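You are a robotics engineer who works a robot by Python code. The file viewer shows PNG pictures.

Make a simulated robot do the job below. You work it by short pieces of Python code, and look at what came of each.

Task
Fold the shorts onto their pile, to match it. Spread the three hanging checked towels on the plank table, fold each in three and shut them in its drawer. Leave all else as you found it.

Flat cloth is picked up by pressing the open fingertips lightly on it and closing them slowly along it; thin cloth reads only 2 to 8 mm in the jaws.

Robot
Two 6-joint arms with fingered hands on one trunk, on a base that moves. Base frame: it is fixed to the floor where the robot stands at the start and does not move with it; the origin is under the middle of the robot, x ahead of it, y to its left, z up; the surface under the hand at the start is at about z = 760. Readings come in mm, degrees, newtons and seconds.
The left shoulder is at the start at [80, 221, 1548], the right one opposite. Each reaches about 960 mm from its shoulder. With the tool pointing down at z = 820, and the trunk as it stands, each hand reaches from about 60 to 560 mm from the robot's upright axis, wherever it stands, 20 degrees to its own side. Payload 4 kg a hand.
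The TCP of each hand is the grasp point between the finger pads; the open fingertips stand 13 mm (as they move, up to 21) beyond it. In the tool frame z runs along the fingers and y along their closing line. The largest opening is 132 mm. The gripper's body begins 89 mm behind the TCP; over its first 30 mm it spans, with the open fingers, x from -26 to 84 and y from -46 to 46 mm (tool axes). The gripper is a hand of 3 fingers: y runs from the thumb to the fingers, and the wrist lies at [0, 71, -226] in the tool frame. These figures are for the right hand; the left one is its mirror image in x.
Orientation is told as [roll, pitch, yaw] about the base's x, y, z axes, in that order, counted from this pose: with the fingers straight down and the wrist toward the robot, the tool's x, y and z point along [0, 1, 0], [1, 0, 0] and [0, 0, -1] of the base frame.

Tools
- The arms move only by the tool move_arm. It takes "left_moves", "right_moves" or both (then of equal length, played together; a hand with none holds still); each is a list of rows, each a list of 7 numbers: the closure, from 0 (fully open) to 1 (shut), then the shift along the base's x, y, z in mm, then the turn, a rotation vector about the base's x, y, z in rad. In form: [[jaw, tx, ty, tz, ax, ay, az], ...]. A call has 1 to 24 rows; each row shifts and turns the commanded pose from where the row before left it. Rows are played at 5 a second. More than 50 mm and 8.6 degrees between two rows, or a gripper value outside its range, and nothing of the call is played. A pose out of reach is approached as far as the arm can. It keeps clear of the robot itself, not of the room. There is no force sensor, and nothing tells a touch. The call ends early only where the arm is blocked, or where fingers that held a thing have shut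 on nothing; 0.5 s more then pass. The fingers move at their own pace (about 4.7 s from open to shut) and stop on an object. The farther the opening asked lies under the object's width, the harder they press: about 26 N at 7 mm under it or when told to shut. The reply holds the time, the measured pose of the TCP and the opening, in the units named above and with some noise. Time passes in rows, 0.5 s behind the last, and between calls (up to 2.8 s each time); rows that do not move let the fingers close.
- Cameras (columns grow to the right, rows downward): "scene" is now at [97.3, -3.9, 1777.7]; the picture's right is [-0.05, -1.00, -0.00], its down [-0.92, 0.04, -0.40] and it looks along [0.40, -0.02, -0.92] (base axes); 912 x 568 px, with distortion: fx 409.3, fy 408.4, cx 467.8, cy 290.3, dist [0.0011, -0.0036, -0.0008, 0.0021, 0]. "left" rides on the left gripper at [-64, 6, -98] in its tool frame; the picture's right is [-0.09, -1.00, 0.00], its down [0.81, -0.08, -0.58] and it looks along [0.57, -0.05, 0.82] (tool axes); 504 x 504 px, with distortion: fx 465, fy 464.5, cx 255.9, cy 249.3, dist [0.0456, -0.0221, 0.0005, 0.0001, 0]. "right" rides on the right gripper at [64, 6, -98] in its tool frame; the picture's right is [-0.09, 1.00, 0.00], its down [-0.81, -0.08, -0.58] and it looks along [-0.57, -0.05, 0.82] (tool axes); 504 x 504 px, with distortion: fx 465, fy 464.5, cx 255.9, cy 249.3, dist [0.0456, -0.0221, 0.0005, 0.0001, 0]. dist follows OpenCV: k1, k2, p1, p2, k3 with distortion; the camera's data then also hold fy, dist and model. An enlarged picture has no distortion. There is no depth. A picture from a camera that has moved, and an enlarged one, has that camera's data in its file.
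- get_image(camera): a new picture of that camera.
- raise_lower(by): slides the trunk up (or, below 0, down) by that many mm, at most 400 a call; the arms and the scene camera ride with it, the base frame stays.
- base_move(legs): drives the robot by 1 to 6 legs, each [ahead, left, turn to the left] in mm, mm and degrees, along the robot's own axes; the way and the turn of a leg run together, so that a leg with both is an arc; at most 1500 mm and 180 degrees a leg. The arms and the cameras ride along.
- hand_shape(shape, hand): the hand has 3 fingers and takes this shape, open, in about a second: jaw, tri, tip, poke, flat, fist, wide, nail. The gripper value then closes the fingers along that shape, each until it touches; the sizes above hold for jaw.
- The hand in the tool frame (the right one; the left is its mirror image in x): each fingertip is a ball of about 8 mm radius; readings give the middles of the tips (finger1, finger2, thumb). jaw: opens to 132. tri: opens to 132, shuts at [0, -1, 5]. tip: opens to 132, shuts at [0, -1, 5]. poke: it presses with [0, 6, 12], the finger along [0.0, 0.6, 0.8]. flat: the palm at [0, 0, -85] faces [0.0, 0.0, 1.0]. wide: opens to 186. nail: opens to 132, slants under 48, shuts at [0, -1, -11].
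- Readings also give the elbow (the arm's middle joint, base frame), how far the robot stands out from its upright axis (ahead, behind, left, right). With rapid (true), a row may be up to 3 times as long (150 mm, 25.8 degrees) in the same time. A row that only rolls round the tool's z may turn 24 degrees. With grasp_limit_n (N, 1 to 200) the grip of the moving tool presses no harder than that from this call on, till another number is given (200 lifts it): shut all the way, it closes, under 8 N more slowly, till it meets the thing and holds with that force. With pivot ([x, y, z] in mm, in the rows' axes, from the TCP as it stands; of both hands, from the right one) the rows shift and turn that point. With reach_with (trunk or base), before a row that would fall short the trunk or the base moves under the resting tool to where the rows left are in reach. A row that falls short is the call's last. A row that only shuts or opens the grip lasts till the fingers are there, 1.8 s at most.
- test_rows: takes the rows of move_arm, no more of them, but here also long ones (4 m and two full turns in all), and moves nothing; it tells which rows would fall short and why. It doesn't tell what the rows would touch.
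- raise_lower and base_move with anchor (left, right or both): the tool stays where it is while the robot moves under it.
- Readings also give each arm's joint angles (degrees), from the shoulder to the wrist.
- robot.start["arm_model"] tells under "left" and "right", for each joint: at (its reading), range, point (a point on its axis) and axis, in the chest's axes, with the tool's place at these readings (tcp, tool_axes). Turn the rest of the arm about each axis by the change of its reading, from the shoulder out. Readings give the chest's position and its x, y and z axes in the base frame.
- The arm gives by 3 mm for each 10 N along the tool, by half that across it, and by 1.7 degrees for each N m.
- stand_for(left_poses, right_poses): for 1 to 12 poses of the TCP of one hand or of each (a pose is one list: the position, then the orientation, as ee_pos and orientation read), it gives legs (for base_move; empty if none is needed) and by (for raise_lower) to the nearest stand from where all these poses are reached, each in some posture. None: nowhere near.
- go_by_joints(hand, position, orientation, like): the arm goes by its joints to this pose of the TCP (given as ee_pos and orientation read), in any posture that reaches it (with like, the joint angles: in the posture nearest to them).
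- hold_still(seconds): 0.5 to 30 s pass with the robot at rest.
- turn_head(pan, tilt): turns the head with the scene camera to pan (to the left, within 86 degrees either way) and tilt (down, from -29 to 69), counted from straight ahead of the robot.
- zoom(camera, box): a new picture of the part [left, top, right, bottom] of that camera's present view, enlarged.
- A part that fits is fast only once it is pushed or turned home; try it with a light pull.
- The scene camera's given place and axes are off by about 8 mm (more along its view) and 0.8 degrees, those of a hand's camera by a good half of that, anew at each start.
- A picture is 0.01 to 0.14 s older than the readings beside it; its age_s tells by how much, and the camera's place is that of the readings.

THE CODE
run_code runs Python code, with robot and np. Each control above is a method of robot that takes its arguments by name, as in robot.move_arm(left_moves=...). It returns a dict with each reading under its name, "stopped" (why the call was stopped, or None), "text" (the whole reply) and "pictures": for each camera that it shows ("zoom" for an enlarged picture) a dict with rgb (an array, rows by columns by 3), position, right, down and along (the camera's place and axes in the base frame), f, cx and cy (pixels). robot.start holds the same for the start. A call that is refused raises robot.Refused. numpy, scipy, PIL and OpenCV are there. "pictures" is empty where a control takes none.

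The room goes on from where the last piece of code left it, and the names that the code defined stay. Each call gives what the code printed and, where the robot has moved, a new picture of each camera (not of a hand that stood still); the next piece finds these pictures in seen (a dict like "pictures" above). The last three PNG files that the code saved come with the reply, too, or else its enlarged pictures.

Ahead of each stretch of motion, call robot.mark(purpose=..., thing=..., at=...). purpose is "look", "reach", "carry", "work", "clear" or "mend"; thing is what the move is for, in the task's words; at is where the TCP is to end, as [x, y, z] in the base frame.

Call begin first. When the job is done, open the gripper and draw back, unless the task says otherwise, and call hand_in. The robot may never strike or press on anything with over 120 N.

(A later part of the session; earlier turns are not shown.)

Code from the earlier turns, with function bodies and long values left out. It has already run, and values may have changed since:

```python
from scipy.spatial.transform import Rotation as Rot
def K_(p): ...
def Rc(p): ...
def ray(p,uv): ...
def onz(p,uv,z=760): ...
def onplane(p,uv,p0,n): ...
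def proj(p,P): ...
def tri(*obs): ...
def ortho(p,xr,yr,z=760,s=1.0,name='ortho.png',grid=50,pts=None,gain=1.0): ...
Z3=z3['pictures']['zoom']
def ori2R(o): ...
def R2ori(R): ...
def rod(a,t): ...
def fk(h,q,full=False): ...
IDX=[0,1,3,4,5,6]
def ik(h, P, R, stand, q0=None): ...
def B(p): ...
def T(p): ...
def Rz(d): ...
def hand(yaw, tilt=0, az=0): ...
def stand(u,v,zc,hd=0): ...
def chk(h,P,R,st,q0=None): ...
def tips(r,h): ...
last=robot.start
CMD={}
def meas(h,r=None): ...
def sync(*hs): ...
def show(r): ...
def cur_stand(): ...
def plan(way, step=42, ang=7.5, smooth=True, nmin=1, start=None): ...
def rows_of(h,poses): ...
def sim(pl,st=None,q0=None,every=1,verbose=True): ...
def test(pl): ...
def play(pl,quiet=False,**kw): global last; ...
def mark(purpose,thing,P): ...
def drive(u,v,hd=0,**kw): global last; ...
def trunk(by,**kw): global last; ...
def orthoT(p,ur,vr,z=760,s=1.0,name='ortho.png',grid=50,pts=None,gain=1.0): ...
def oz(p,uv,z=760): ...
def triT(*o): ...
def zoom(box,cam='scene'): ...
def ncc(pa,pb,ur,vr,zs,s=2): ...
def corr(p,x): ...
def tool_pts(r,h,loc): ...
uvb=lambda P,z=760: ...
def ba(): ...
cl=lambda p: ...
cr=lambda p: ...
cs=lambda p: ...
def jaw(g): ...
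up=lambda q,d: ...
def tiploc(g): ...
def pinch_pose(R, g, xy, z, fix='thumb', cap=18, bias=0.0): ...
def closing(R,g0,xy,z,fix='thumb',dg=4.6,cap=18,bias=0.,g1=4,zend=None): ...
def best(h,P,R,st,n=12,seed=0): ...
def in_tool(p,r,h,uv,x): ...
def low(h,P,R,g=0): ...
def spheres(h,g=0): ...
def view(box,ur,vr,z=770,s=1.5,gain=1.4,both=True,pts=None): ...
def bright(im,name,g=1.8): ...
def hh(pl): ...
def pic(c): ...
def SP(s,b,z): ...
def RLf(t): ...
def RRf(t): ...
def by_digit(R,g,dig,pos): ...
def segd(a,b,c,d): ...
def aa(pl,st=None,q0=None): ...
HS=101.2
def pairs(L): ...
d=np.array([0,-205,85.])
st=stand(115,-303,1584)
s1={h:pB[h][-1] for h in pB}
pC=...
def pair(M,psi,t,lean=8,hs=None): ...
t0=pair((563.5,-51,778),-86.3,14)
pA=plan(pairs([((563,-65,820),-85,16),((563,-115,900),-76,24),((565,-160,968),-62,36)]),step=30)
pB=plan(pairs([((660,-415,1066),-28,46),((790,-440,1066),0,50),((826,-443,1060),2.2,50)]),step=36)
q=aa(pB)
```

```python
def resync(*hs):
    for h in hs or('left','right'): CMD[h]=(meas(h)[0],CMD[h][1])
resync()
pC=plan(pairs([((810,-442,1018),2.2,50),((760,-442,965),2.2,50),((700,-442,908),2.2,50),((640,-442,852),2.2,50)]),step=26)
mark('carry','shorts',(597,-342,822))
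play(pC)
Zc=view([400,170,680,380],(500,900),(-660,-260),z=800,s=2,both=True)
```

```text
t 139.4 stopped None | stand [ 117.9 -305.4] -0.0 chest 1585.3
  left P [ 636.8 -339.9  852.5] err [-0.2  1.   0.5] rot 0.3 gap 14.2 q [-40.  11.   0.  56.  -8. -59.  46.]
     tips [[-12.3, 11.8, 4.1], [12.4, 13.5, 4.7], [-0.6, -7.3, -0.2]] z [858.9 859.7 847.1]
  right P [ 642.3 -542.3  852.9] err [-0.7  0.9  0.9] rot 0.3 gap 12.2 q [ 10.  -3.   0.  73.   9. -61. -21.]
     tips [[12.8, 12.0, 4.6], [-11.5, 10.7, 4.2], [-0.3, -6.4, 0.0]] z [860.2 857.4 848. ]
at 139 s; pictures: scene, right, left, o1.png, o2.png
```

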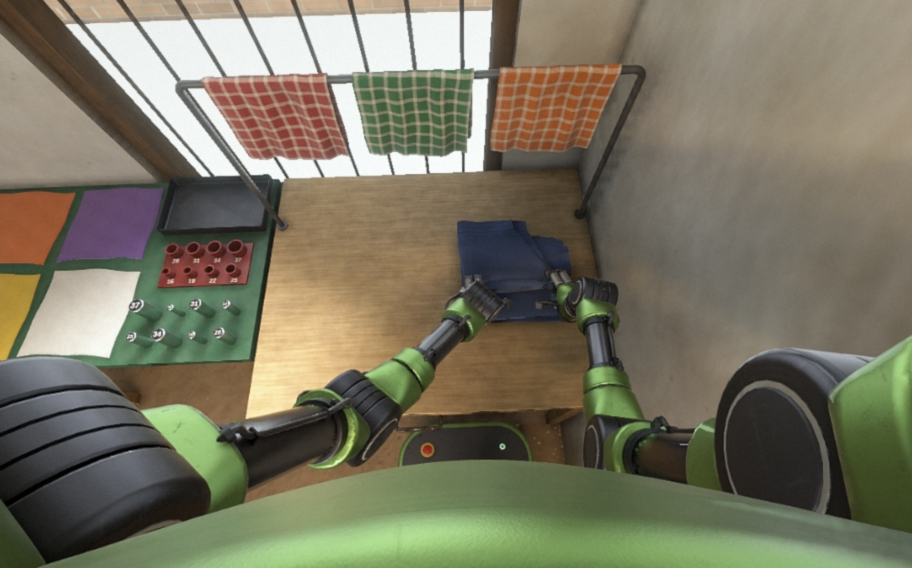

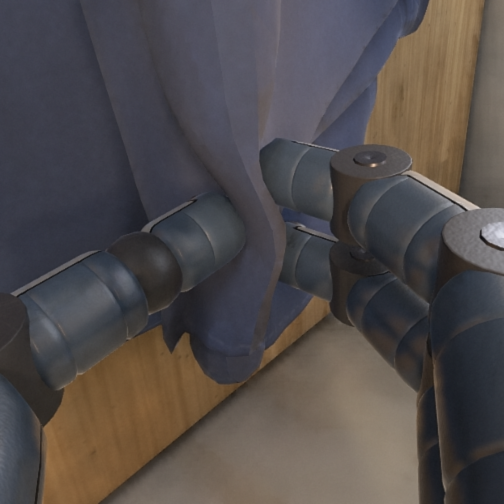

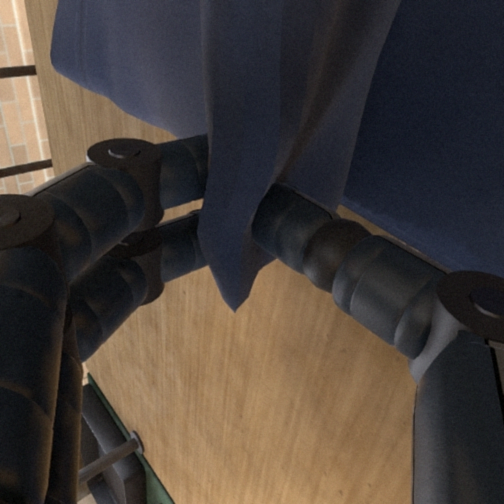

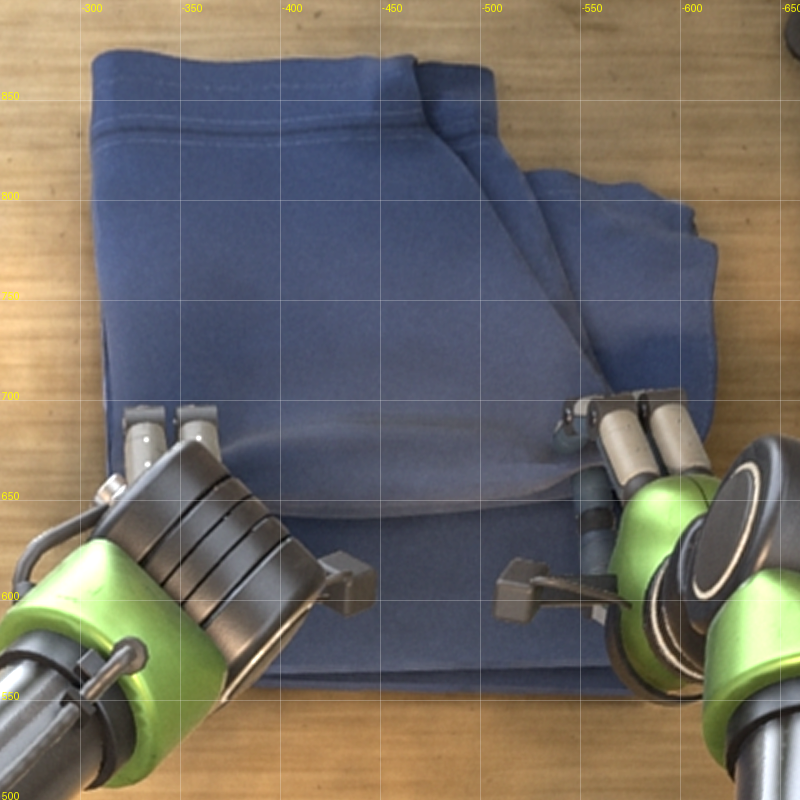

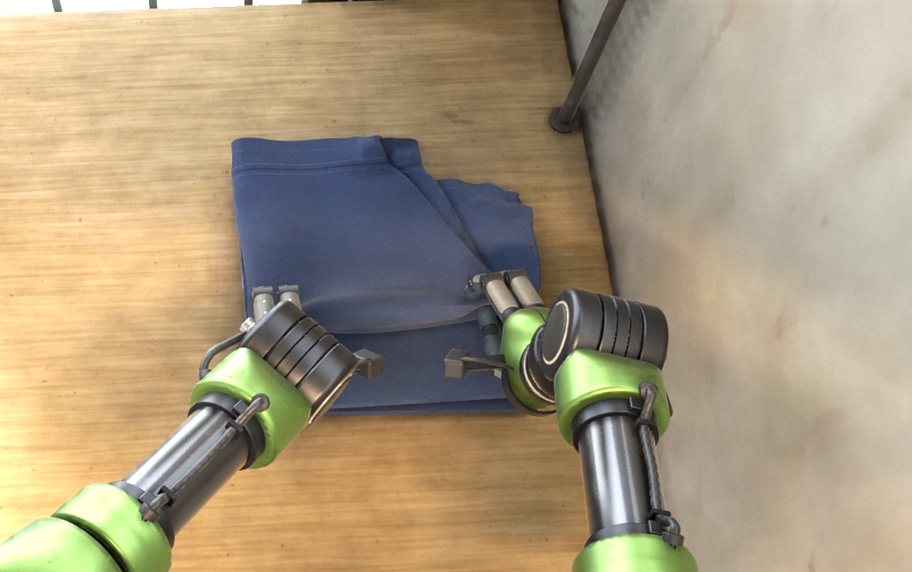

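```python
pC=plan(pairs([((615,-442,838),2.2,51),((596,-442,822),2.2,52)]),step=14)
print([low(h,*pC[h][-1][:2],g=16) for h in pC])
play(pC)
Zc=view([400,170,680,380],(500,900),(-660,-260),z=806,s=2,both=False)
```

```text
[(np.int64(2), array([ 534., -343.,  815.]), np.float64(801.8)), (np.int64(2), array([ 541., -551.,  815.]), np.float64(801.5))]
t 140.7 stopped None | stand [ 117.9 -305.4] -0.0 chest 1585.3
  left P [ 592.2 -339.8  822.7] err [-0.8  1.1  0.7] rot 0.2 gap 14.2 q [-46.   8.   0.  53. -11. -53.  54.]
     tips [[-12.3, 11.8, 4.1], [12.4, 13.5, 4.7], [-0.6, -7.3, -0.2]] z [829.5 830.4 817.1]
  right P [ 598.6 -541.7  822.5] err [-0.4  1.5  0.5] rot 0.6 gap 12.2 q [ 12.  -8.   0.  70.  11. -53. -25.]
     tips [[12.8, 12.0, 4.6], [-11.5, 10.7, 4.2], [-0.3, -6.4, 0.0]] z [830.3 827.2 817.5]
at 141 s; pictures: scene, right, left, o1.png
```

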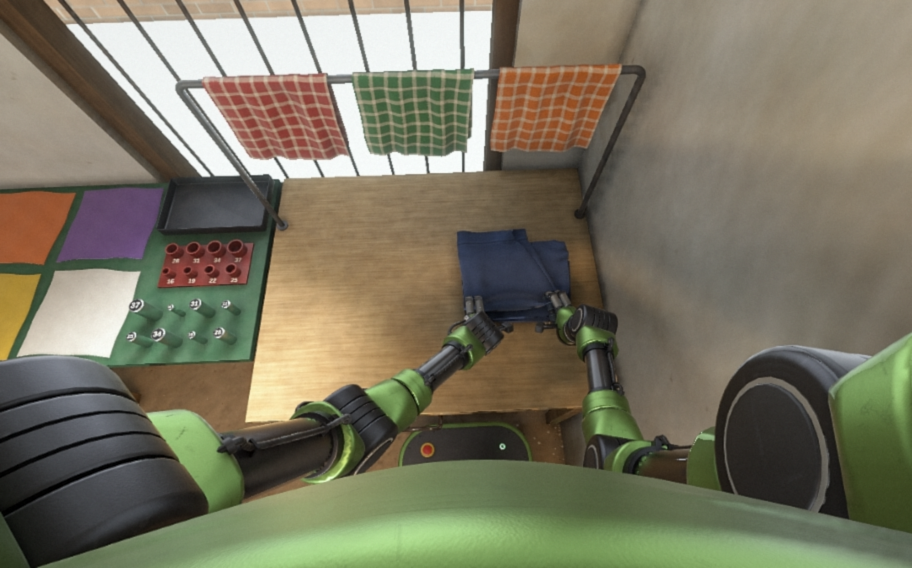

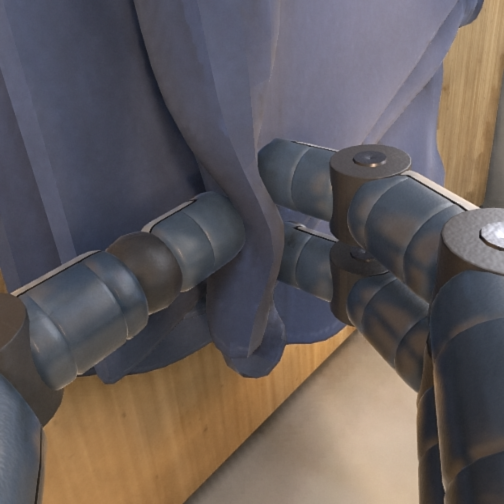

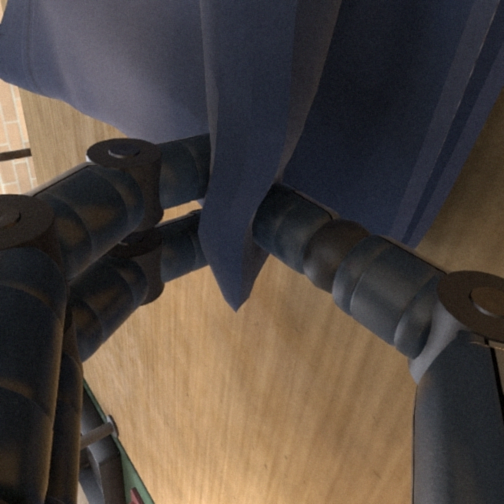

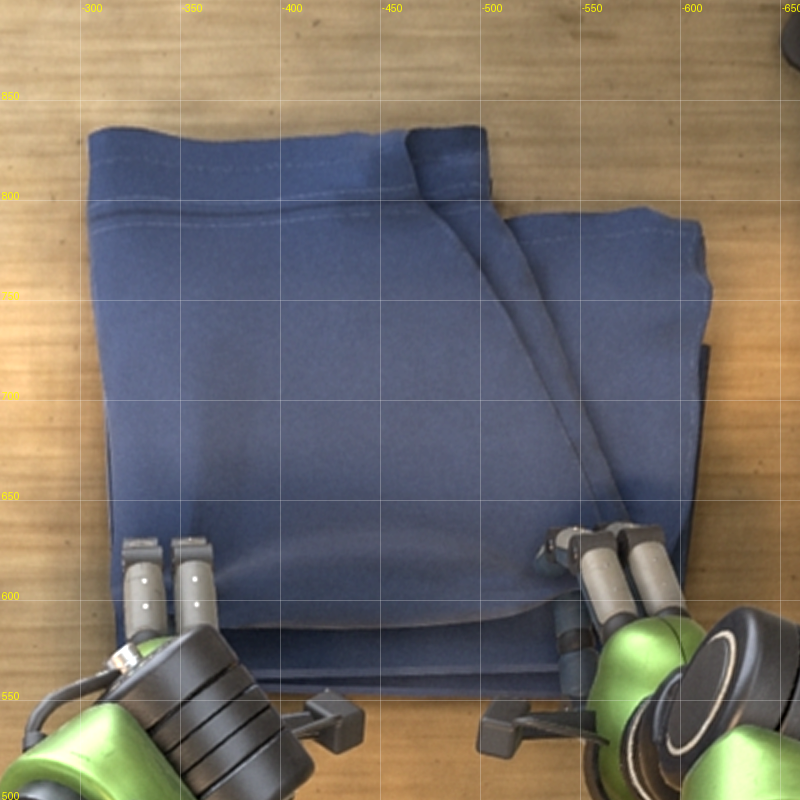

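```python
def release(hs,g1=48,g0=14,back=(-1,0,0),dist=60,rise=25,keep='thumb',drift=1.5,tilt_to=None):
    pl={}; back=np.array(back,float); n=int(np.ceil((g1-g0)/5.6))
    for h in hs:
        P,R=CMD[h]; sg=1 if keep=='thumb' else -1
        pl[h]=[(P+sg*R[:,1]*((g1-g0)*i/n)/2*0.9+back*drift*i,R,jaw(g0+(g1-g0)*i/n)) for i in range(1,n+1)]
    s={h:pl[h][-1] for h in hs}
    p2=plan({h:[(s[h][0]+back*dist*.6+[0,0,1],s[h][1],jaw(g1)),(s[h][0]+back*dist+[0,0,rise],s[h][1],jaw(g1))] for h in hs},step=18,start=s)
    return {h:pl[h]+p2[h] for h in hs}
pl=release(['left','right'],dist=75,rise=30)
print([min([low(h,p,r,132*(1-j)) for p,r,j in pl[h]],key=lambda x:x[2]) for h in pl]); test(pl)
mark('clear','shorts',pl['left'][-1][0])
play(pl)
Zc=view([400,170,680,380],(500,900),(-660,-260),z=806,s=2,both=True)
```

```text
[(np.int64(2), array([ 533., -343.,  816.]), np.float64(802.9)), (np.int64(2), array([ 540., -551.,  816.]), np.float64(802.7))]
every row is in reach
left fingertips at the last pose, as now bent (base frame): [[565.0, -286.0, 871.0], [563.0, -262.0, 871.0], [548.0, -277.0, 858.0]]
right fingertips at the last pose, as now bent (base frame): [[591.0, -462.0, 872.0], [596.0, -485.0, 869.0], [578.0, -476.0, 859.0]]
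t 143.8 stopped None | stand [ 117.9 -305.4] -0.0 chest 1585.3
  left P [ 516.2 -339.6  865.1] err [-0.7  0.9  1. ] rot 0.1 gap 45.6 q [-55.  -4.   0.  75. -11. -64.  61.]
     tips [[-12.2, 31.3, 5.0], [12.1, 31.7, 5.3], [0.2, -32.2, 5.3]] z [886.7 886.8 836.5]
  right P [ 521.8 -542.1  864.5] err [-1.1  0.7  0.4] rot 0.4 gap 47.1 q [ 16. -22.   0.  90.  11. -59. -29.]
     tips [[11.4, 32.7, 5.0], [-11.7, 32.6, 5.2], [0.2, -33.0, 3.4]] z [888.2 885.9 836.5]
at 144 s; pictures: scene, right, left, o1.png, o2.png
```

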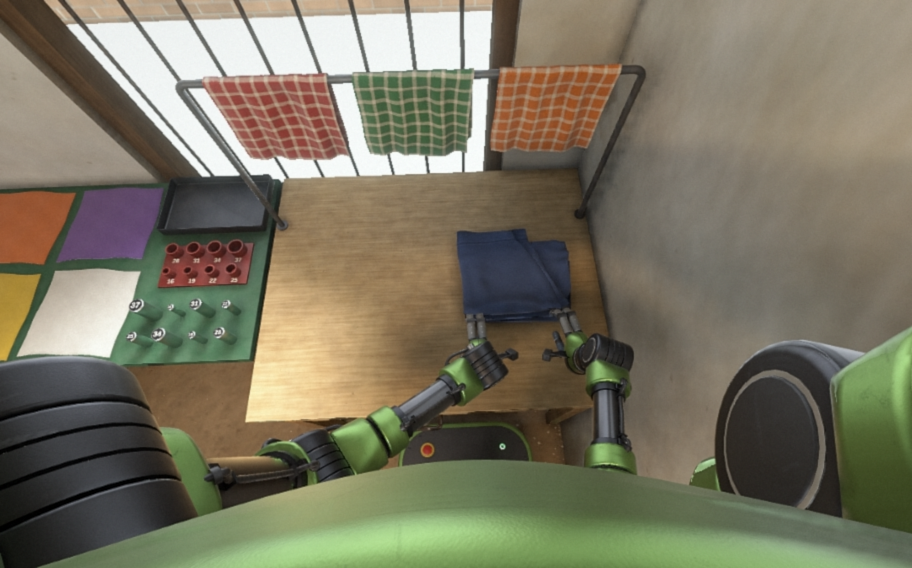

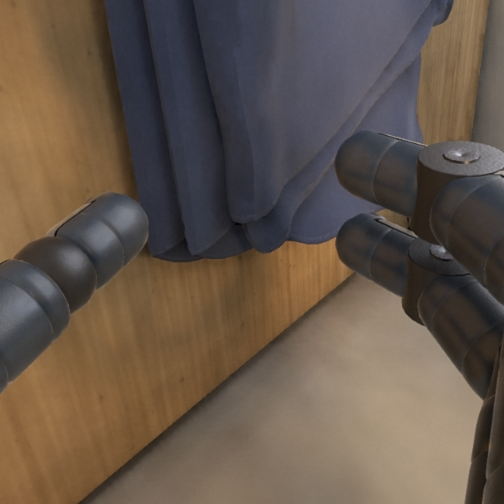

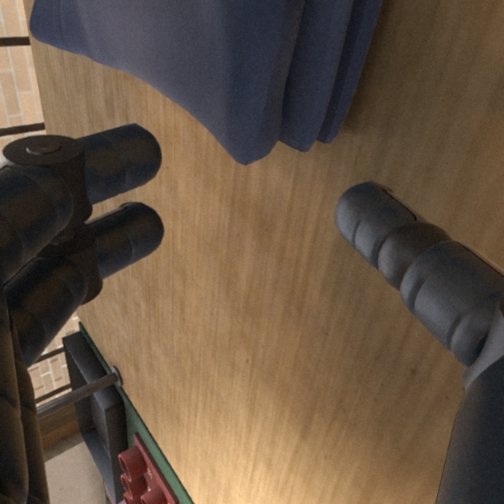

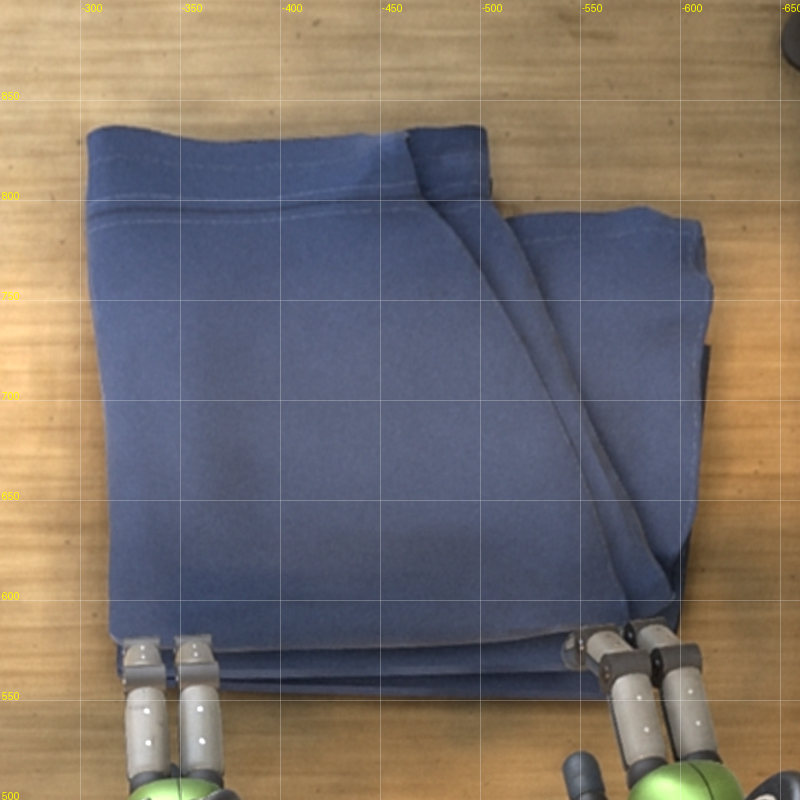

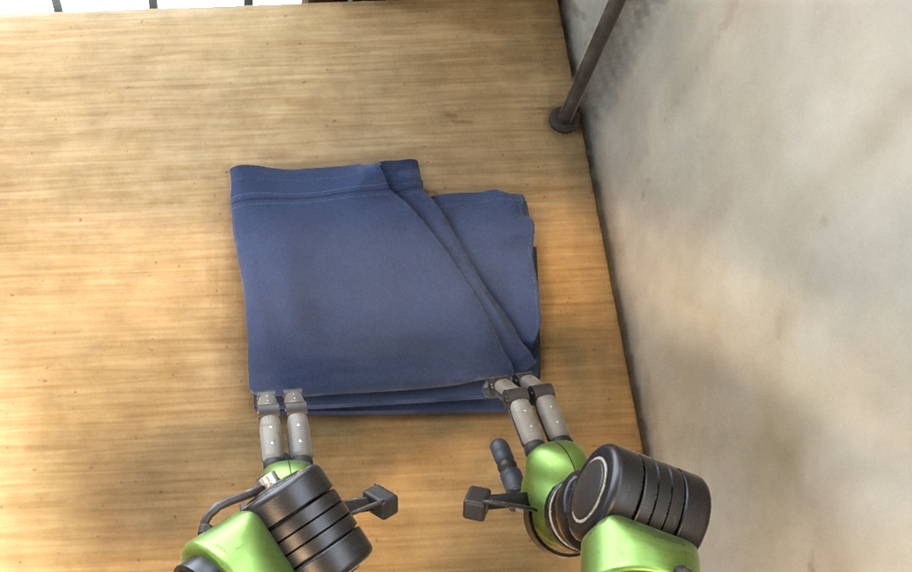

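```python
Zt1=cs(zoom([190,65,365,175]));Zt2=cs(zoom([335,60,510,170]));Zt3=cs(zoom([475,55,650,165]))
```

```text
at 144 s; pictures: 211_zoom.png, 212_zoom.png, 213_zoom.png
```

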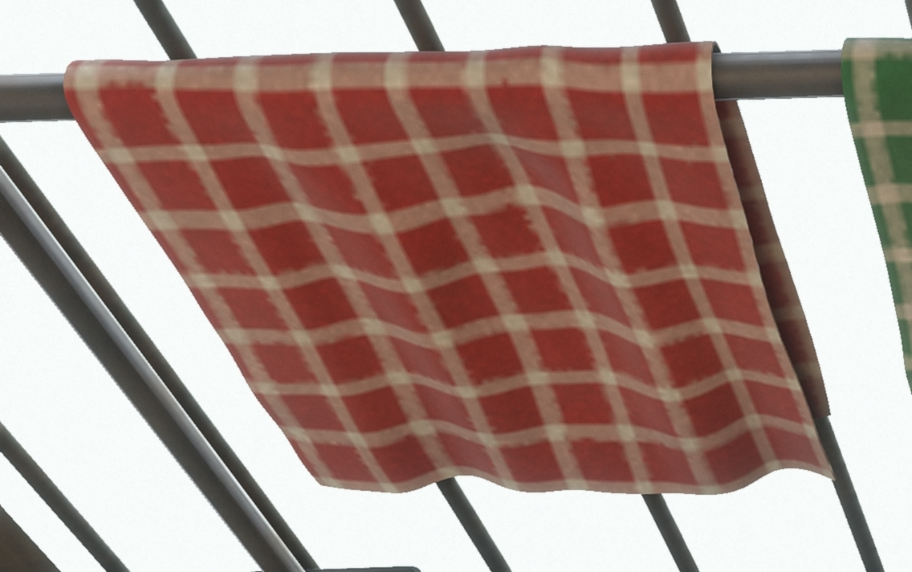

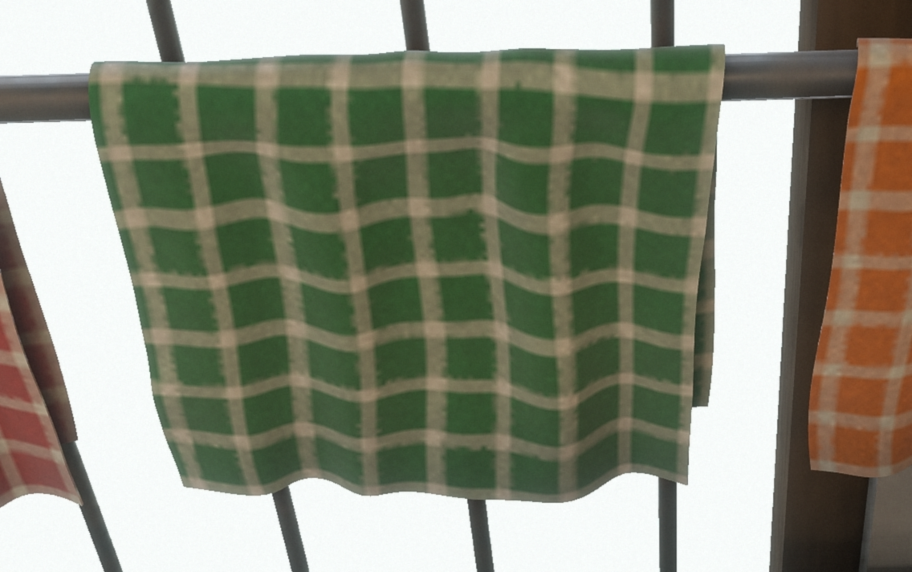

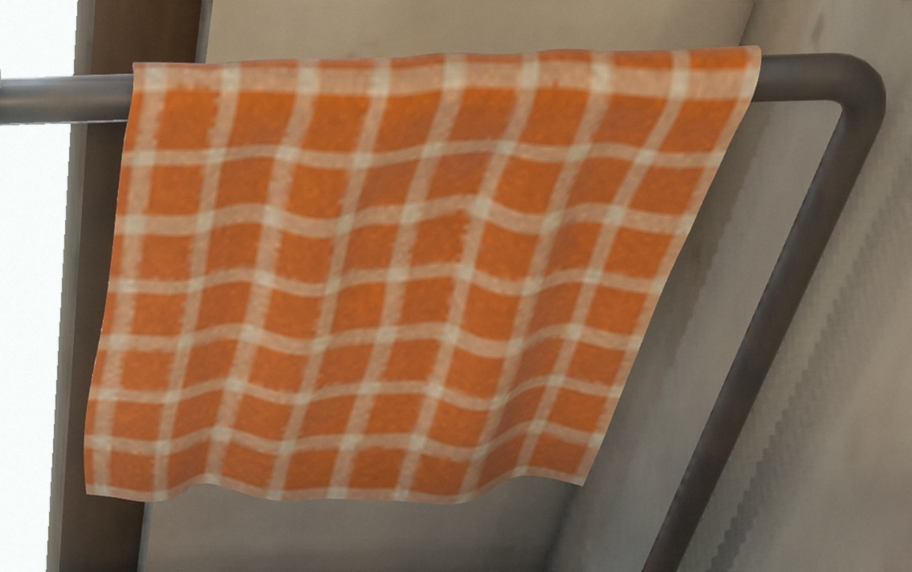

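```python
Z3c=cs(Z3)
TC={}
for n,(Z,a,b) in dict(rL=(Zt1,(319,483),(143,240)),rR=(Zt1,(834,480),(333,221)),gL=(Zt2,(185,486),(370,211)),gR=(Zt2,(688,484),(551,196)),oL=(Zt3,(87,493),(596,186)),oR=(Zt3,(584,486),(768,167)),
    rTL=(Zt1,(66,68),(88,66)),rTR=(Zt1,(713,44),(324,40)),gTL=(Zt2,(91,66),(372,36)),gTR=(Zt2,(724,45),(597,10))).items():
    X,e=triT((Z,a),(Z3c,b)); TC[n]=X; print(n,X,e)
for u in(915,925,935): print(u,'back red',T(onplane(Zt1,(829,414),B([u,0,0]),B([1,0,0]))),'green',T(onplane(Zt2,(708,406),B([u,0,0]),B([1,0,0]))))
print('rail',T(onplane(Zt2,(760,77),B([906,0,0]),B([1,0,0]))),T(onplane(Zt2,(760,55),B([906,0,0]),B([1,0,0]))),'post',oz(Zc,(565,121),763))
```

```text
rL [ 894.4  170.6 1065.3] [0.5, 0.5]
rR [ 890.8  -60.  1062.7] [1.4, 1.4]
gL [ 898.  -107.  1064.8] [1.2, 1.2]
gR [ 894.  -335.8 1060. ] [0.5, 0.5]
oL [ 893.3 -392.  1068. ] [0.3, 0.3]
oR [ 894.  -620.  1064.1] [1.6, 1.6]
rTL [ 901.3  162.7 1272.6] [0.7, 0.7]
rTR [ 909.3  -68.8 1269.5] [0.7, 0.7]
gTL [ 907.7 -117.  1269.8] [0.8, 0.8]
gTR [ 908.3 -349.3 1272. ] [0.4, 0.4]
915 back red [ 915.   -60.2 1076.3] green [ 915.  -345.8 1085.3]
925 back red [ 925.   -56.7 1065.7] green [ 925.  -346.4 1074.9]
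935 back red [ 935.   -53.2 1055.1] green [ 935.  -346.9 1064.4]
rail [ 906.  -362.7 1260.5] [ 906.  -362.4 1269.7] post [ 906.7 -683.4  763. ]
at 144 s; pictures: none, as the robot has not moved
```

```python
def HT(t,az=0): return Rz(az)@hand(0,t,0)
def sim2(pl,st=None,q0=None,every=3):
    st=st or cur_stand(); out={}
    for h in pl:
        q=np.array((q0 or {}).get(h,last[h+'_joint angles']),float); mj=0; we=0; L=[]
        for i,(p,r,j) in enumerate(pl[h]):
            q2,e,el,wr=chk(h,p,r,st,q)
            if i: mj=max(mj,np.abs(q2-q).max())
            q=q2; we=max(we,e); L.append((q[IDX],el,wr))
        Q=np.array([l[0] for l in L]); print(h,'n',len(L),'err',round(we,1),'jump',round(mj),'qmin',Q.min(0).round(),'qmax',Q.max(0).round(),'end',Q[-1].round(),'elb',L[-1][1].round(),'wr',L[-1][2].round()); out[h]=q
    return out
pA=plan({'left':[((620,-385,950),HT(68,-8),jaw(44)),((770,-410,1010),HT(88,-8),jaw(42))],'right':[((625,-575,950),HT(68,-3),jaw(44)),((770,-602,1010),HT(88,-5),jaw(42))]})
q=sim2(pA); print(hh(pA))
s1={h:pA[h][-1] for h in pA}
for zc in(1240,1290):
    st=(*cur_stand()[:3],zc)
    pB=plan({'left':[by_digit(HT(122,-8),42,'thumb',(895,-410,1025)),by_digit(HT(125,-8),42,'thumb',(906,-410,1080))],'right':[by_digit(HT(122,-5),42,'thumb',(895,-602,1025)),by_digit(HT(125,-5),42,'thumb',(906,-602,1080))]},start=s1)
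    pB={h:[s1[h]]+pB[h] for h in pB}
    q2=sim2(pB,st,q); aa(pB,st,q)
```

```text
left n 8 err 0.0 jump 9 qmin [-54.  -4.  53. -43. -64.  49.] qmax [-40.  17.  78. -14. -35.  60.] end [-40.  17.  53. -43. -35.  60.] elb [ 309. -179. 1239.] wr [ 546. -378. 1089.]
right n 8 err 0.0 jump 7 qmin [  9. -21.  76.   4. -57. -23.] qmax [ 14.  -1.  94.  10. -28.  -8.] end [  9.  -1.  76.   6. -28.  -8.] elb [ 227. -531. 1210.] wr [ 545. -581. 1089.]
28
left n 7 err 0.0 jump 12 qmin [-40.  21.  81. -46. -86.  24.] qmax [-32.  30. 108. -23. -35.  43.] end [-32.  30.  83. -43. -36.  39.] elb [ 380. -200.  933.] wr [ 659. -375. 1031.]
right n 7 err 0.0 jump 13 qmin [  7.   7. 100.   3. -87.  -3.] qmax [  9.  18. 128.   3. -32.  -2.] end [  7.  18. 102.   3. -35.  -2.] elb [ 344. -543.  895.] wr [ 658. -579. 1031.]
arm-arm min 202 at 0 ik err 0.0 max q6 87
left n 7 err 0.0 jump 12 qmin [-40.  17.  75. -55. -79.  27.] qmax [-32.  28. 104. -24. -30.  54.] end [-32.  28.  78. -51. -31.  49.] elb [ 371. -194.  976.] wr [ 659. -375. 1031.]
right n 7 err 0.0 jump 13 qmin [  7.   3.  94.   3. -78.  -4.] qmax [  9.  15. 123.   4. -24.  -3.] end [  7.  15.  97.   4. -27.  -3.] elb [ 329. -541.  939.] wr [ 658. -579. 1031.]
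arm-arm min 202 at 0 ik err 0.0 max q6 79
at 144 s; pictures: none, as the robot has not moved
```

```python
mark('reach','orange checked towel',(880,-410,1045))
play(pA,quiet=True)
trunk(-265,anchor='both')
last=robot.turn_head(pan=0,tilt=52)
pB=plan({'left':[by_digit(HT(124,-8),42,'thumb',(900,-410,1030))],'right':[by_digit(HT(124,-5),42,'thumb',(900,-602,1030))]})
test(pB); play(pB)
```

```text
t 151.2 stopped None | stand [ 117.9 -305.4] -0.0 chest 1320.7
  left P [ 770.1 -409.2 1009.9] err [0. 0. 0.] rot 0.0 gap 41.2 q [-40.  15.   0. 102. -24. -76.  29.]
     tips [[-12.0, 30.6, 5.0], [11.8, 29.8, 6.6], [0.1, -30.2, 5.5]] z [1040.2 1039.5  979.5]
  right P [ 769.8 -601.6 1009.7] err [0. 0. 0.] rot 0.0 gap 41.4 q [ 10.   0.   0. 121.   4. -74.  -4.]
     tips [[11.6, 28.9, 4.5], [-12.1, 29.9, 4.9], [-0.6, -29.9, 5.1]] z [1038.4 1039.4  979.6]
every row is in reach
left fingertips at the last pose, as now bent (base frame): [[908.0, -311.0, 1081.0], [910.0, -287.0, 1080.0], [943.0, -300.0, 1031.0]]
right fingertips at the last pose, as now bent (base frame): [[932.0, -479.0, 1080.0], [932.0, -503.0, 1081.0], [966.0, -490.0, 1031.0]]
t 154.1 stopped None | stand [ 117.9 -305.4] -0.0 chest 1320.7
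  left P [ 879.2 -408.2 1053.4] err [-1.1 -0.9  0.7] rot 0.3 gap 41.2 q [-33.  26.   0.  68. -69. -26.  70.]
     tips [[-12.0, 30.6, 5.0], [11.8, 29.8, 6.6], [0.1, -30.2, 5.5]] z [1081.5 1081.7 1031.6]
  right P [ 879.3 -599.9 1052.9] err [-0.8  0.4  0.2] rot 0.3 gap 41.2 q [  7.  12.   0.  89.   8. -16.  -8.]
     tips [[11.6, 28.9, 4.5], [-12.1, 29.9, 4.9], [-0.6, -29.9, 5.1]] z [1079.3 1080.4 1031. ]
at 154 s; pictures: scene, right, left
```

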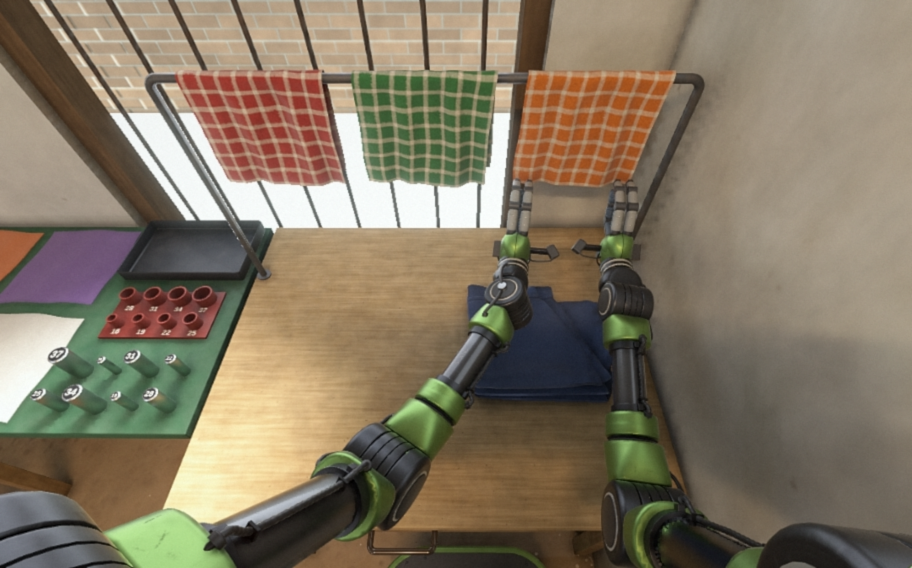

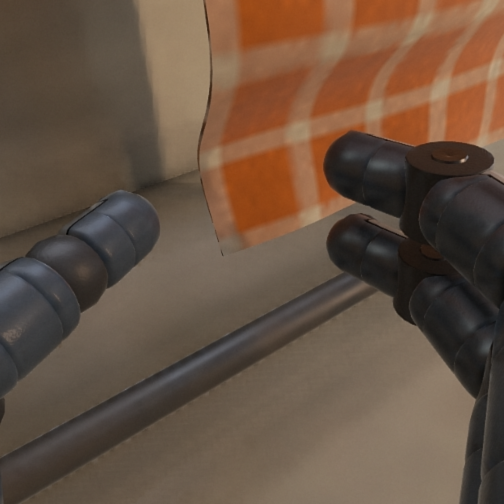

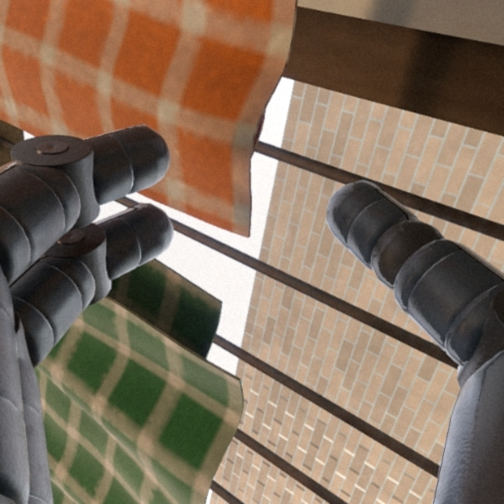

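```python
Pl=pic('left');Pr=pic('right');Ps=pic('scene')
Zo=cs(zoom([495,120,675,235])); bright(Zo['rgb'],'o1.png',1.1)
bright(zoom([170,60,370,260],'left')['rgb'],'o2.png',1.5);bright(zoom([120,60,320,260],'right')['rgb'],'o3.png',1.6)
print('oL',triT((Pl,(249,236)),(Zt3,(87,493)),(Z3c,(596,186))))
print('oR',triT((Pr,(222,255)),(Zt3,(584,486)),(Z3c,(768,167))))
print('green front',triT((Pl,(240,380)),(Zt2,(688,484)),(Z3c,(551,196))),'back',triT((Pl,(222,301)),(Zt2,(708,406))))
# front flap bottom edge near the pinch places
for uv in[(250,190),(252,150),(275,80),(297,5)]:
    o,v=ray(Pl,uv); print('L edge',T(o+v*(1064-o[2])/v[2]))
for uv in[(208,210),(198,165),(211,100),(209,30)]:
    o,v=ray(Pr,uv); print('R edge',T(o+v*(1063-o[2])/v[2]))
```

```text
oL (array([ 897.8, -392.5, 1062.8]), [2.1, 0.2, 2.0])
oR (array([ 900.6, -624.9, 1056.8]), [1.6, 1.9, 2.5])
green front (array([ 897.2, -335.7, 1055.2]), [2.9, 0.6, 2.4]) back (array([ 918.5, -345.2, 1080.8]), [1.0, 1.0])
L edge [ 897.  -406.2 1064. ]
L edge [ 894.1 -419.5 1064. ]
L edge [ 900.  -438.9 1064. ]
L edge [ 904.4 -457.9 1064. ]
R edge [ 919.8 -622.2 1063. ]
R edge [ 922.9 -605.8 1063. ]
R edge [ 909.  -579.6 1063. ]
R edge [ 906.1 -561.1 1063. ]
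at 154 s; pictures: o1.png, o2.png, o3.png
```

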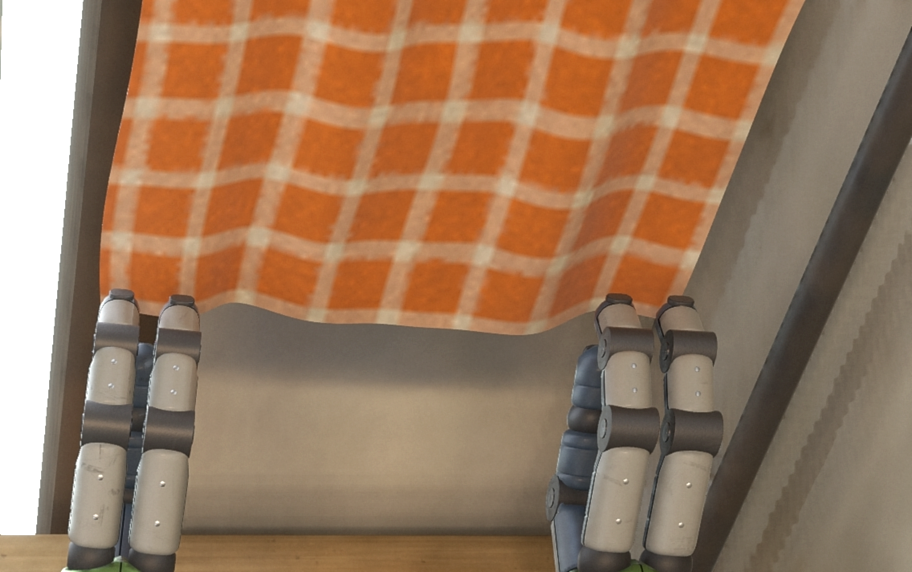

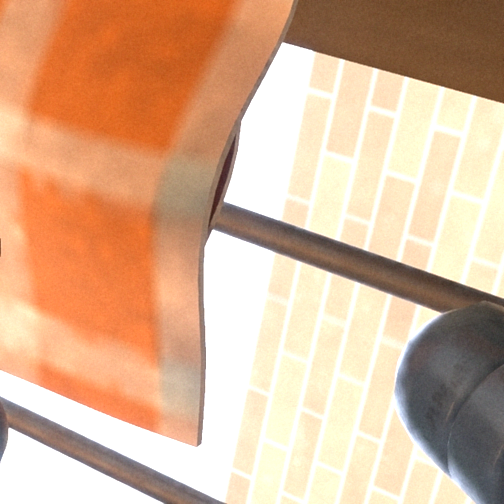

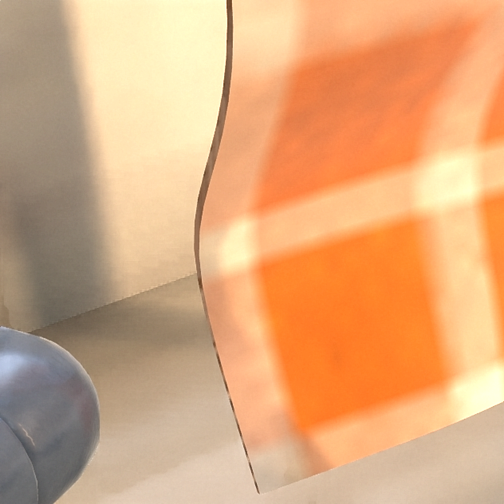

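```python
RLt=HT(125,-8); RRt=HT(125,-5)
pl=plan({'left':[by_digit(RLt,42,'thumb',p) for p in[(913,-411,1048),(912,-411,1068),(898,-411,1076),(884,-411,1081)]],
         'right':[by_digit(RRt,42,'thumb',p) for p in[(926,-605,1043),(925,-605,1064),(905,-605,1073),(886,-605,1077)]]},step=13)
test(pl); play(pl)
```

```text
every row is in reach
left fingertips at the last pose, as now bent (base frame): [[892.0, -314.0, 1131.0], [894.0, -290.0, 1131.0], [927.0, -303.0, 1082.0]]
right fingertips at the last pose, as now bent (base frame): [[918.0, -484.0, 1126.0], [918.0, -508.0, 1127.0], [952.0, -494.0, 1078.0]]
t 156.9 stopped None | stand [ 117.9 -305.4] -0.0 chest 1320.7
  left P [ 863.2 -409.  1104. ] err [-0.7 -0.8  0.6] rot 0.4 gap 41.2 q [-34.  24.   0.  79. -57. -31.  55.]
     tips [[-12.0, 30.6, 5.0], [11.8, 29.8, 6.6], [0.1, -30.2, 5.5]] z [1132.  1132.1 1082.5]
  right P [ 864.8 -602.8 1100. ] err [-1.   0.4  0.6] rot 0.3 gap 41.2 q [  8.  11.   0.  98.   7. -23.  -7.]
     tips [[11.6, 28.9, 4.5], [-12.1, 29.9, 4.9], [-0.6, -29.9, 5.1]] z [1126.2 1127.3 1078.5]
at 157 s; pictures: scene, right, left
```

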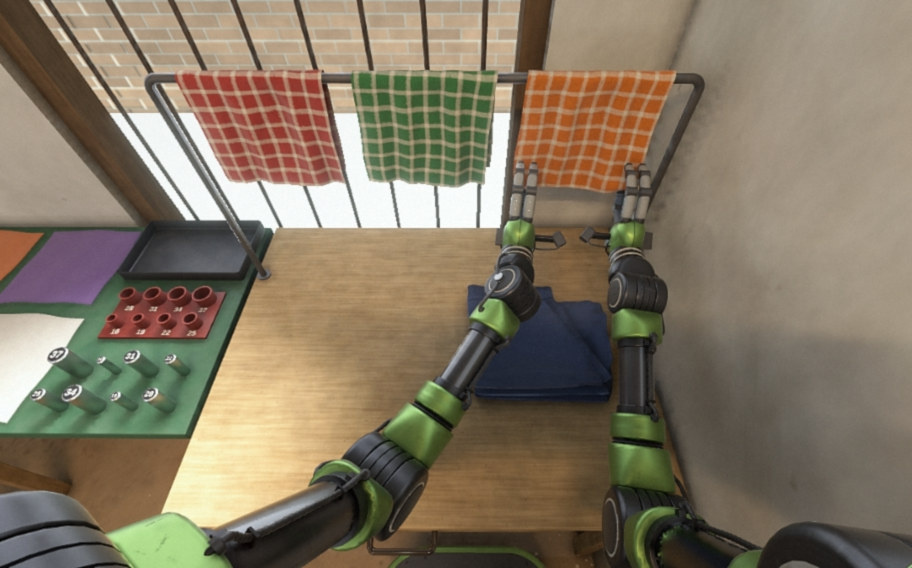

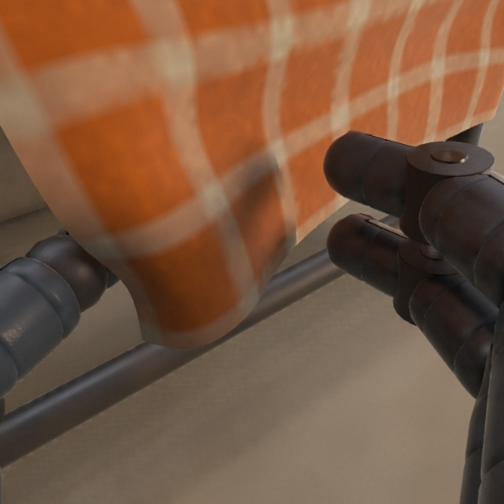

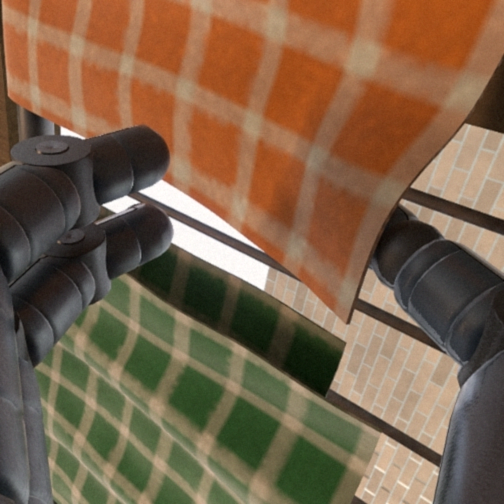

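```python
def close_on_thumb(hs,g0):
    pl={}
    for h in hs:
        P,R=CMD[h]; th=P+R@tiploc(g0)[2]
        gs=np.linspace(g0,4,int(np.ceil((g0-4)/5.4))+1)[1:]
        pl[h]=[by_digit(R,g,'thumb',th) for g in gs]; e=pl[h][-1]; pl[h].append((e[0],e[1],1.))
    return pl
play(close_on_thumb(['left','right'],42))
```

```text
t 159.6 stopped None | stand [ 117.9 -305.4] -0.0 chest 1320.7
  left P [ 873.6 -410.2 1089.1] err [-1.1 -0.5  1.3] rot 0.4 gap 5.3 q [-34.  26.   0.  74. -61. -29.  61.]
     tips [[-12.0, 6.9, 3.2], [11.9, 4.4, 2.2], [0.0, -4.4, 0.0]] z [1096.7 1093.9 1085.5]
  right P [ 875.9 -603.7 1086. ] err [-0.8  0.5  2.2] rot 0.4 gap 9.1 q [  8.  12.   0.  93.   8. -20.  -8.]
     tips [[11.5, 8.3, 2.7], [-12.1, 7.2, 2.7], [0.7, -4.1, -0.9]] z [1094.3 1093.4 1082.1]
at 160 s; pictures: scene, right, left
```

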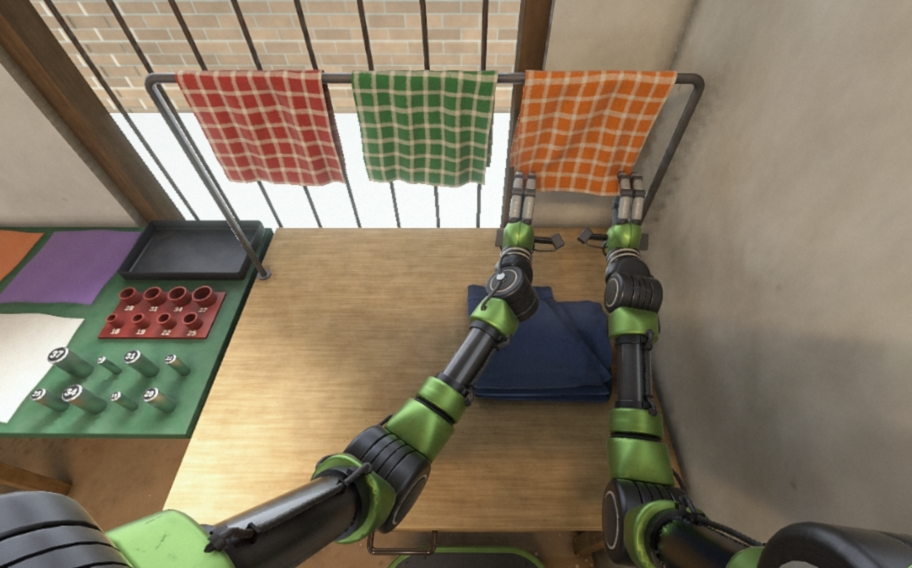

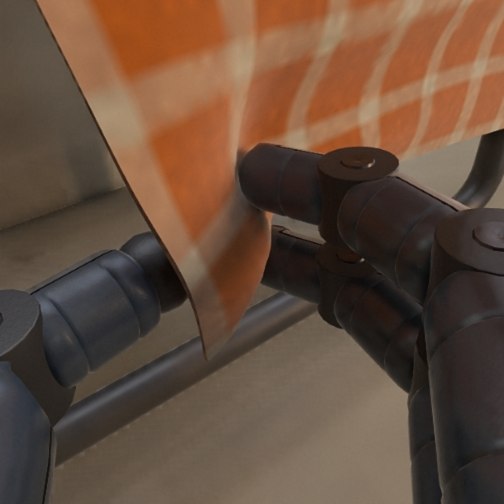

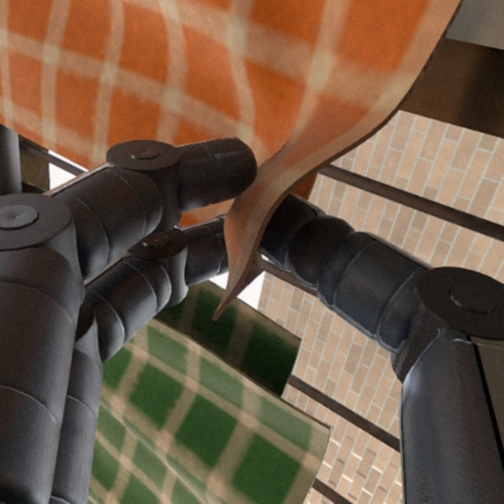

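```python
mark('carry','orange checked towel',(520,-410,1240))
pl=plan({'left':[((775,-410,1065),HT(100,-4),1)],'right':[((775,-604,1065),HT(100,-2),1)]},step=26)
play(pl)
```

```text
t 161.0 stopped None | stand [ 117.9 -305.4] -0.0 chest 1320.7
  left P [ 773.9 -409.9 1065.5] err [-1.1  0.1  0.5] rot 0.4 gap 5.5 q [-42.  16.   0. 102. -35. -68.  36.]
     tips [[-12.0, 6.9, 3.2], [11.9, 4.4, 2.2], [0.0, -4.4, 0.0]] z [1072.9 1070.2 1061.2]
  right P [ 774.4 -603.6 1065.7] err [-0.6  0.4  0.7] rot 0.3 gap 8.0 q [ 12.  -0.   0. 122.  10. -63. -10.]
     tips [[11.4, 8.0, 2.8], [-12.1, 7.2, 2.7], [-0.1, -2.6, -1.1]] z [1074.1 1073.2 1062.9]
at 161 s; pictures: scene, right, left
```

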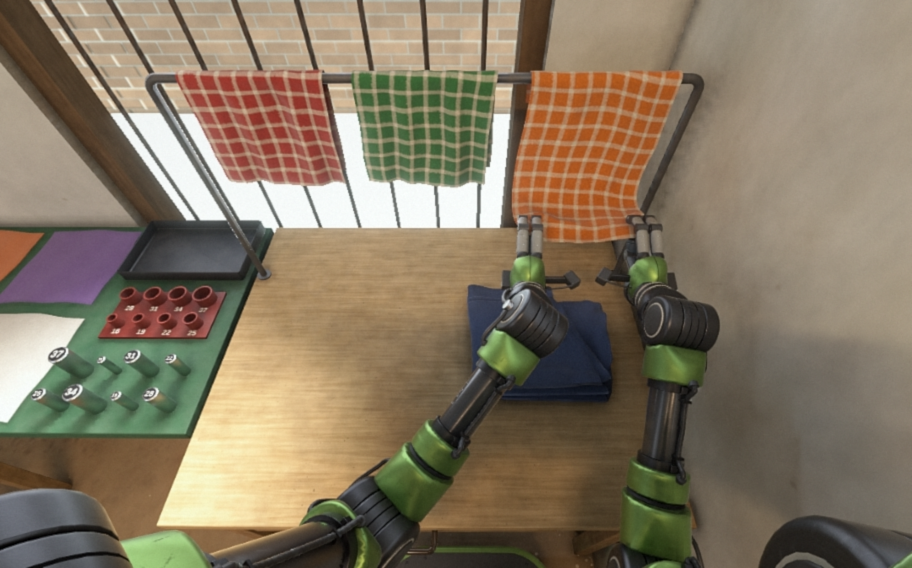

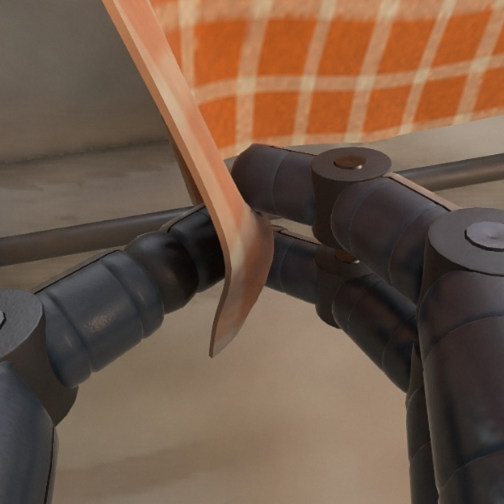

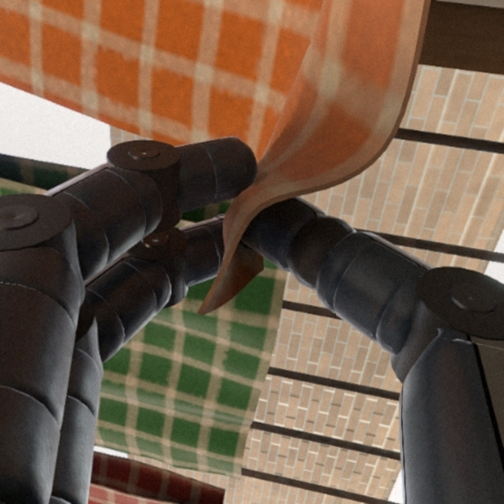

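```python
trunk(230)
pl=plan({'left':[((635,-400,1255),HT(88,0),1)],'right':[((635,-594,1255),HT(88,0),1)]},step=30)
sim2(pl); test(pl); play(pl,quiet=True)
drive(5,-290)
```

```text
t 167.1 stopped None | stand [ 117.9 -305.4] -0.0 chest 1550.2
  left P [ 773.5 -410.1 1295.3] err [0. 0. 0.] rot 0.0 gap 5.5 q [-42.  16.   0. 102. -35. -68.  36.]
     tips [[-12.0, 6.9, 3.2], [11.9, 4.4, 2.2], [0.0, -4.4, 0.0]] z [1302.7 1300.  1291. ]
  right P [ 773.8 -603.3 1295.2] err [0. 0. 0.] rot 0.0 gap 7.8 q [ 12.  -0.   0. 123.  10. -63.  -9.]
     tips [[11.4, 8.0, 2.8], [-12.1, 7.2, 2.7], [-0.1, -2.6, -1.1]] z [1303.6 1302.7 1292.4]
left n 5 err 0.0 jump 5 qmin [-56.   5. 106. -38. -91.  37.] qmax [-44.  13. 117. -35. -73.  44.] end [-56.   5. 117. -38. -91.  44.] elb [ 236. -144. 1181.] wr [ 409. -399. 1334.]
right n 5 err 0.0 jump 4 qmin [ 12. -19. 126.  10. -76. -15.] qmax [ 17.  -4. 141.  13. -66. -10.] end [ 17. -19. 141.  13. -76. -15.] elb [ 113. -500. 1183.] wr [ 409. -593. 1334.]
every row is in reach
left fingertips at the last pose, as now bent (base frame): [[684.0, -333.0, 1262.0], [681.0, -309.0, 1260.0], [679.0, -321.0, 1251.0]]
right fingertips at the last pose, as now bent (base frame): [[704.0, -502.0, 1263.0], [706.0, -526.0, 1263.0], [701.0, -515.0, 1253.0]]
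t 171.8 stopped None | stand [   3.9 -287.8] 0.2 chest 1550.2
  left P [ 524.8 -384.9 1254.6] err [0. 0. 0.] rot 0.0 gap 5.5 q [-56.   6.   0. 117. -38. -91.  44.]
     tips [[-12.0, 6.9, 3.2], [11.9, 4.4, 2.2], [0.0, -4.4, 0.0]] z [1261.3 1259.  1250.2]
  right P [ 524.9 -579.5 1255.3] err [0. 0. 0.] rot 0.0 gap 7.6 q [ 18. -19.   0. 142.  14. -77. -16.]
     tips [[11.4, 8.0, 2.8], [-12.1, 7.2, 2.7], [-0.1, -2.6, -1.1]] z [1263.2 1262.4 1252.7]
at 172 s; pictures: scene, right, left
```

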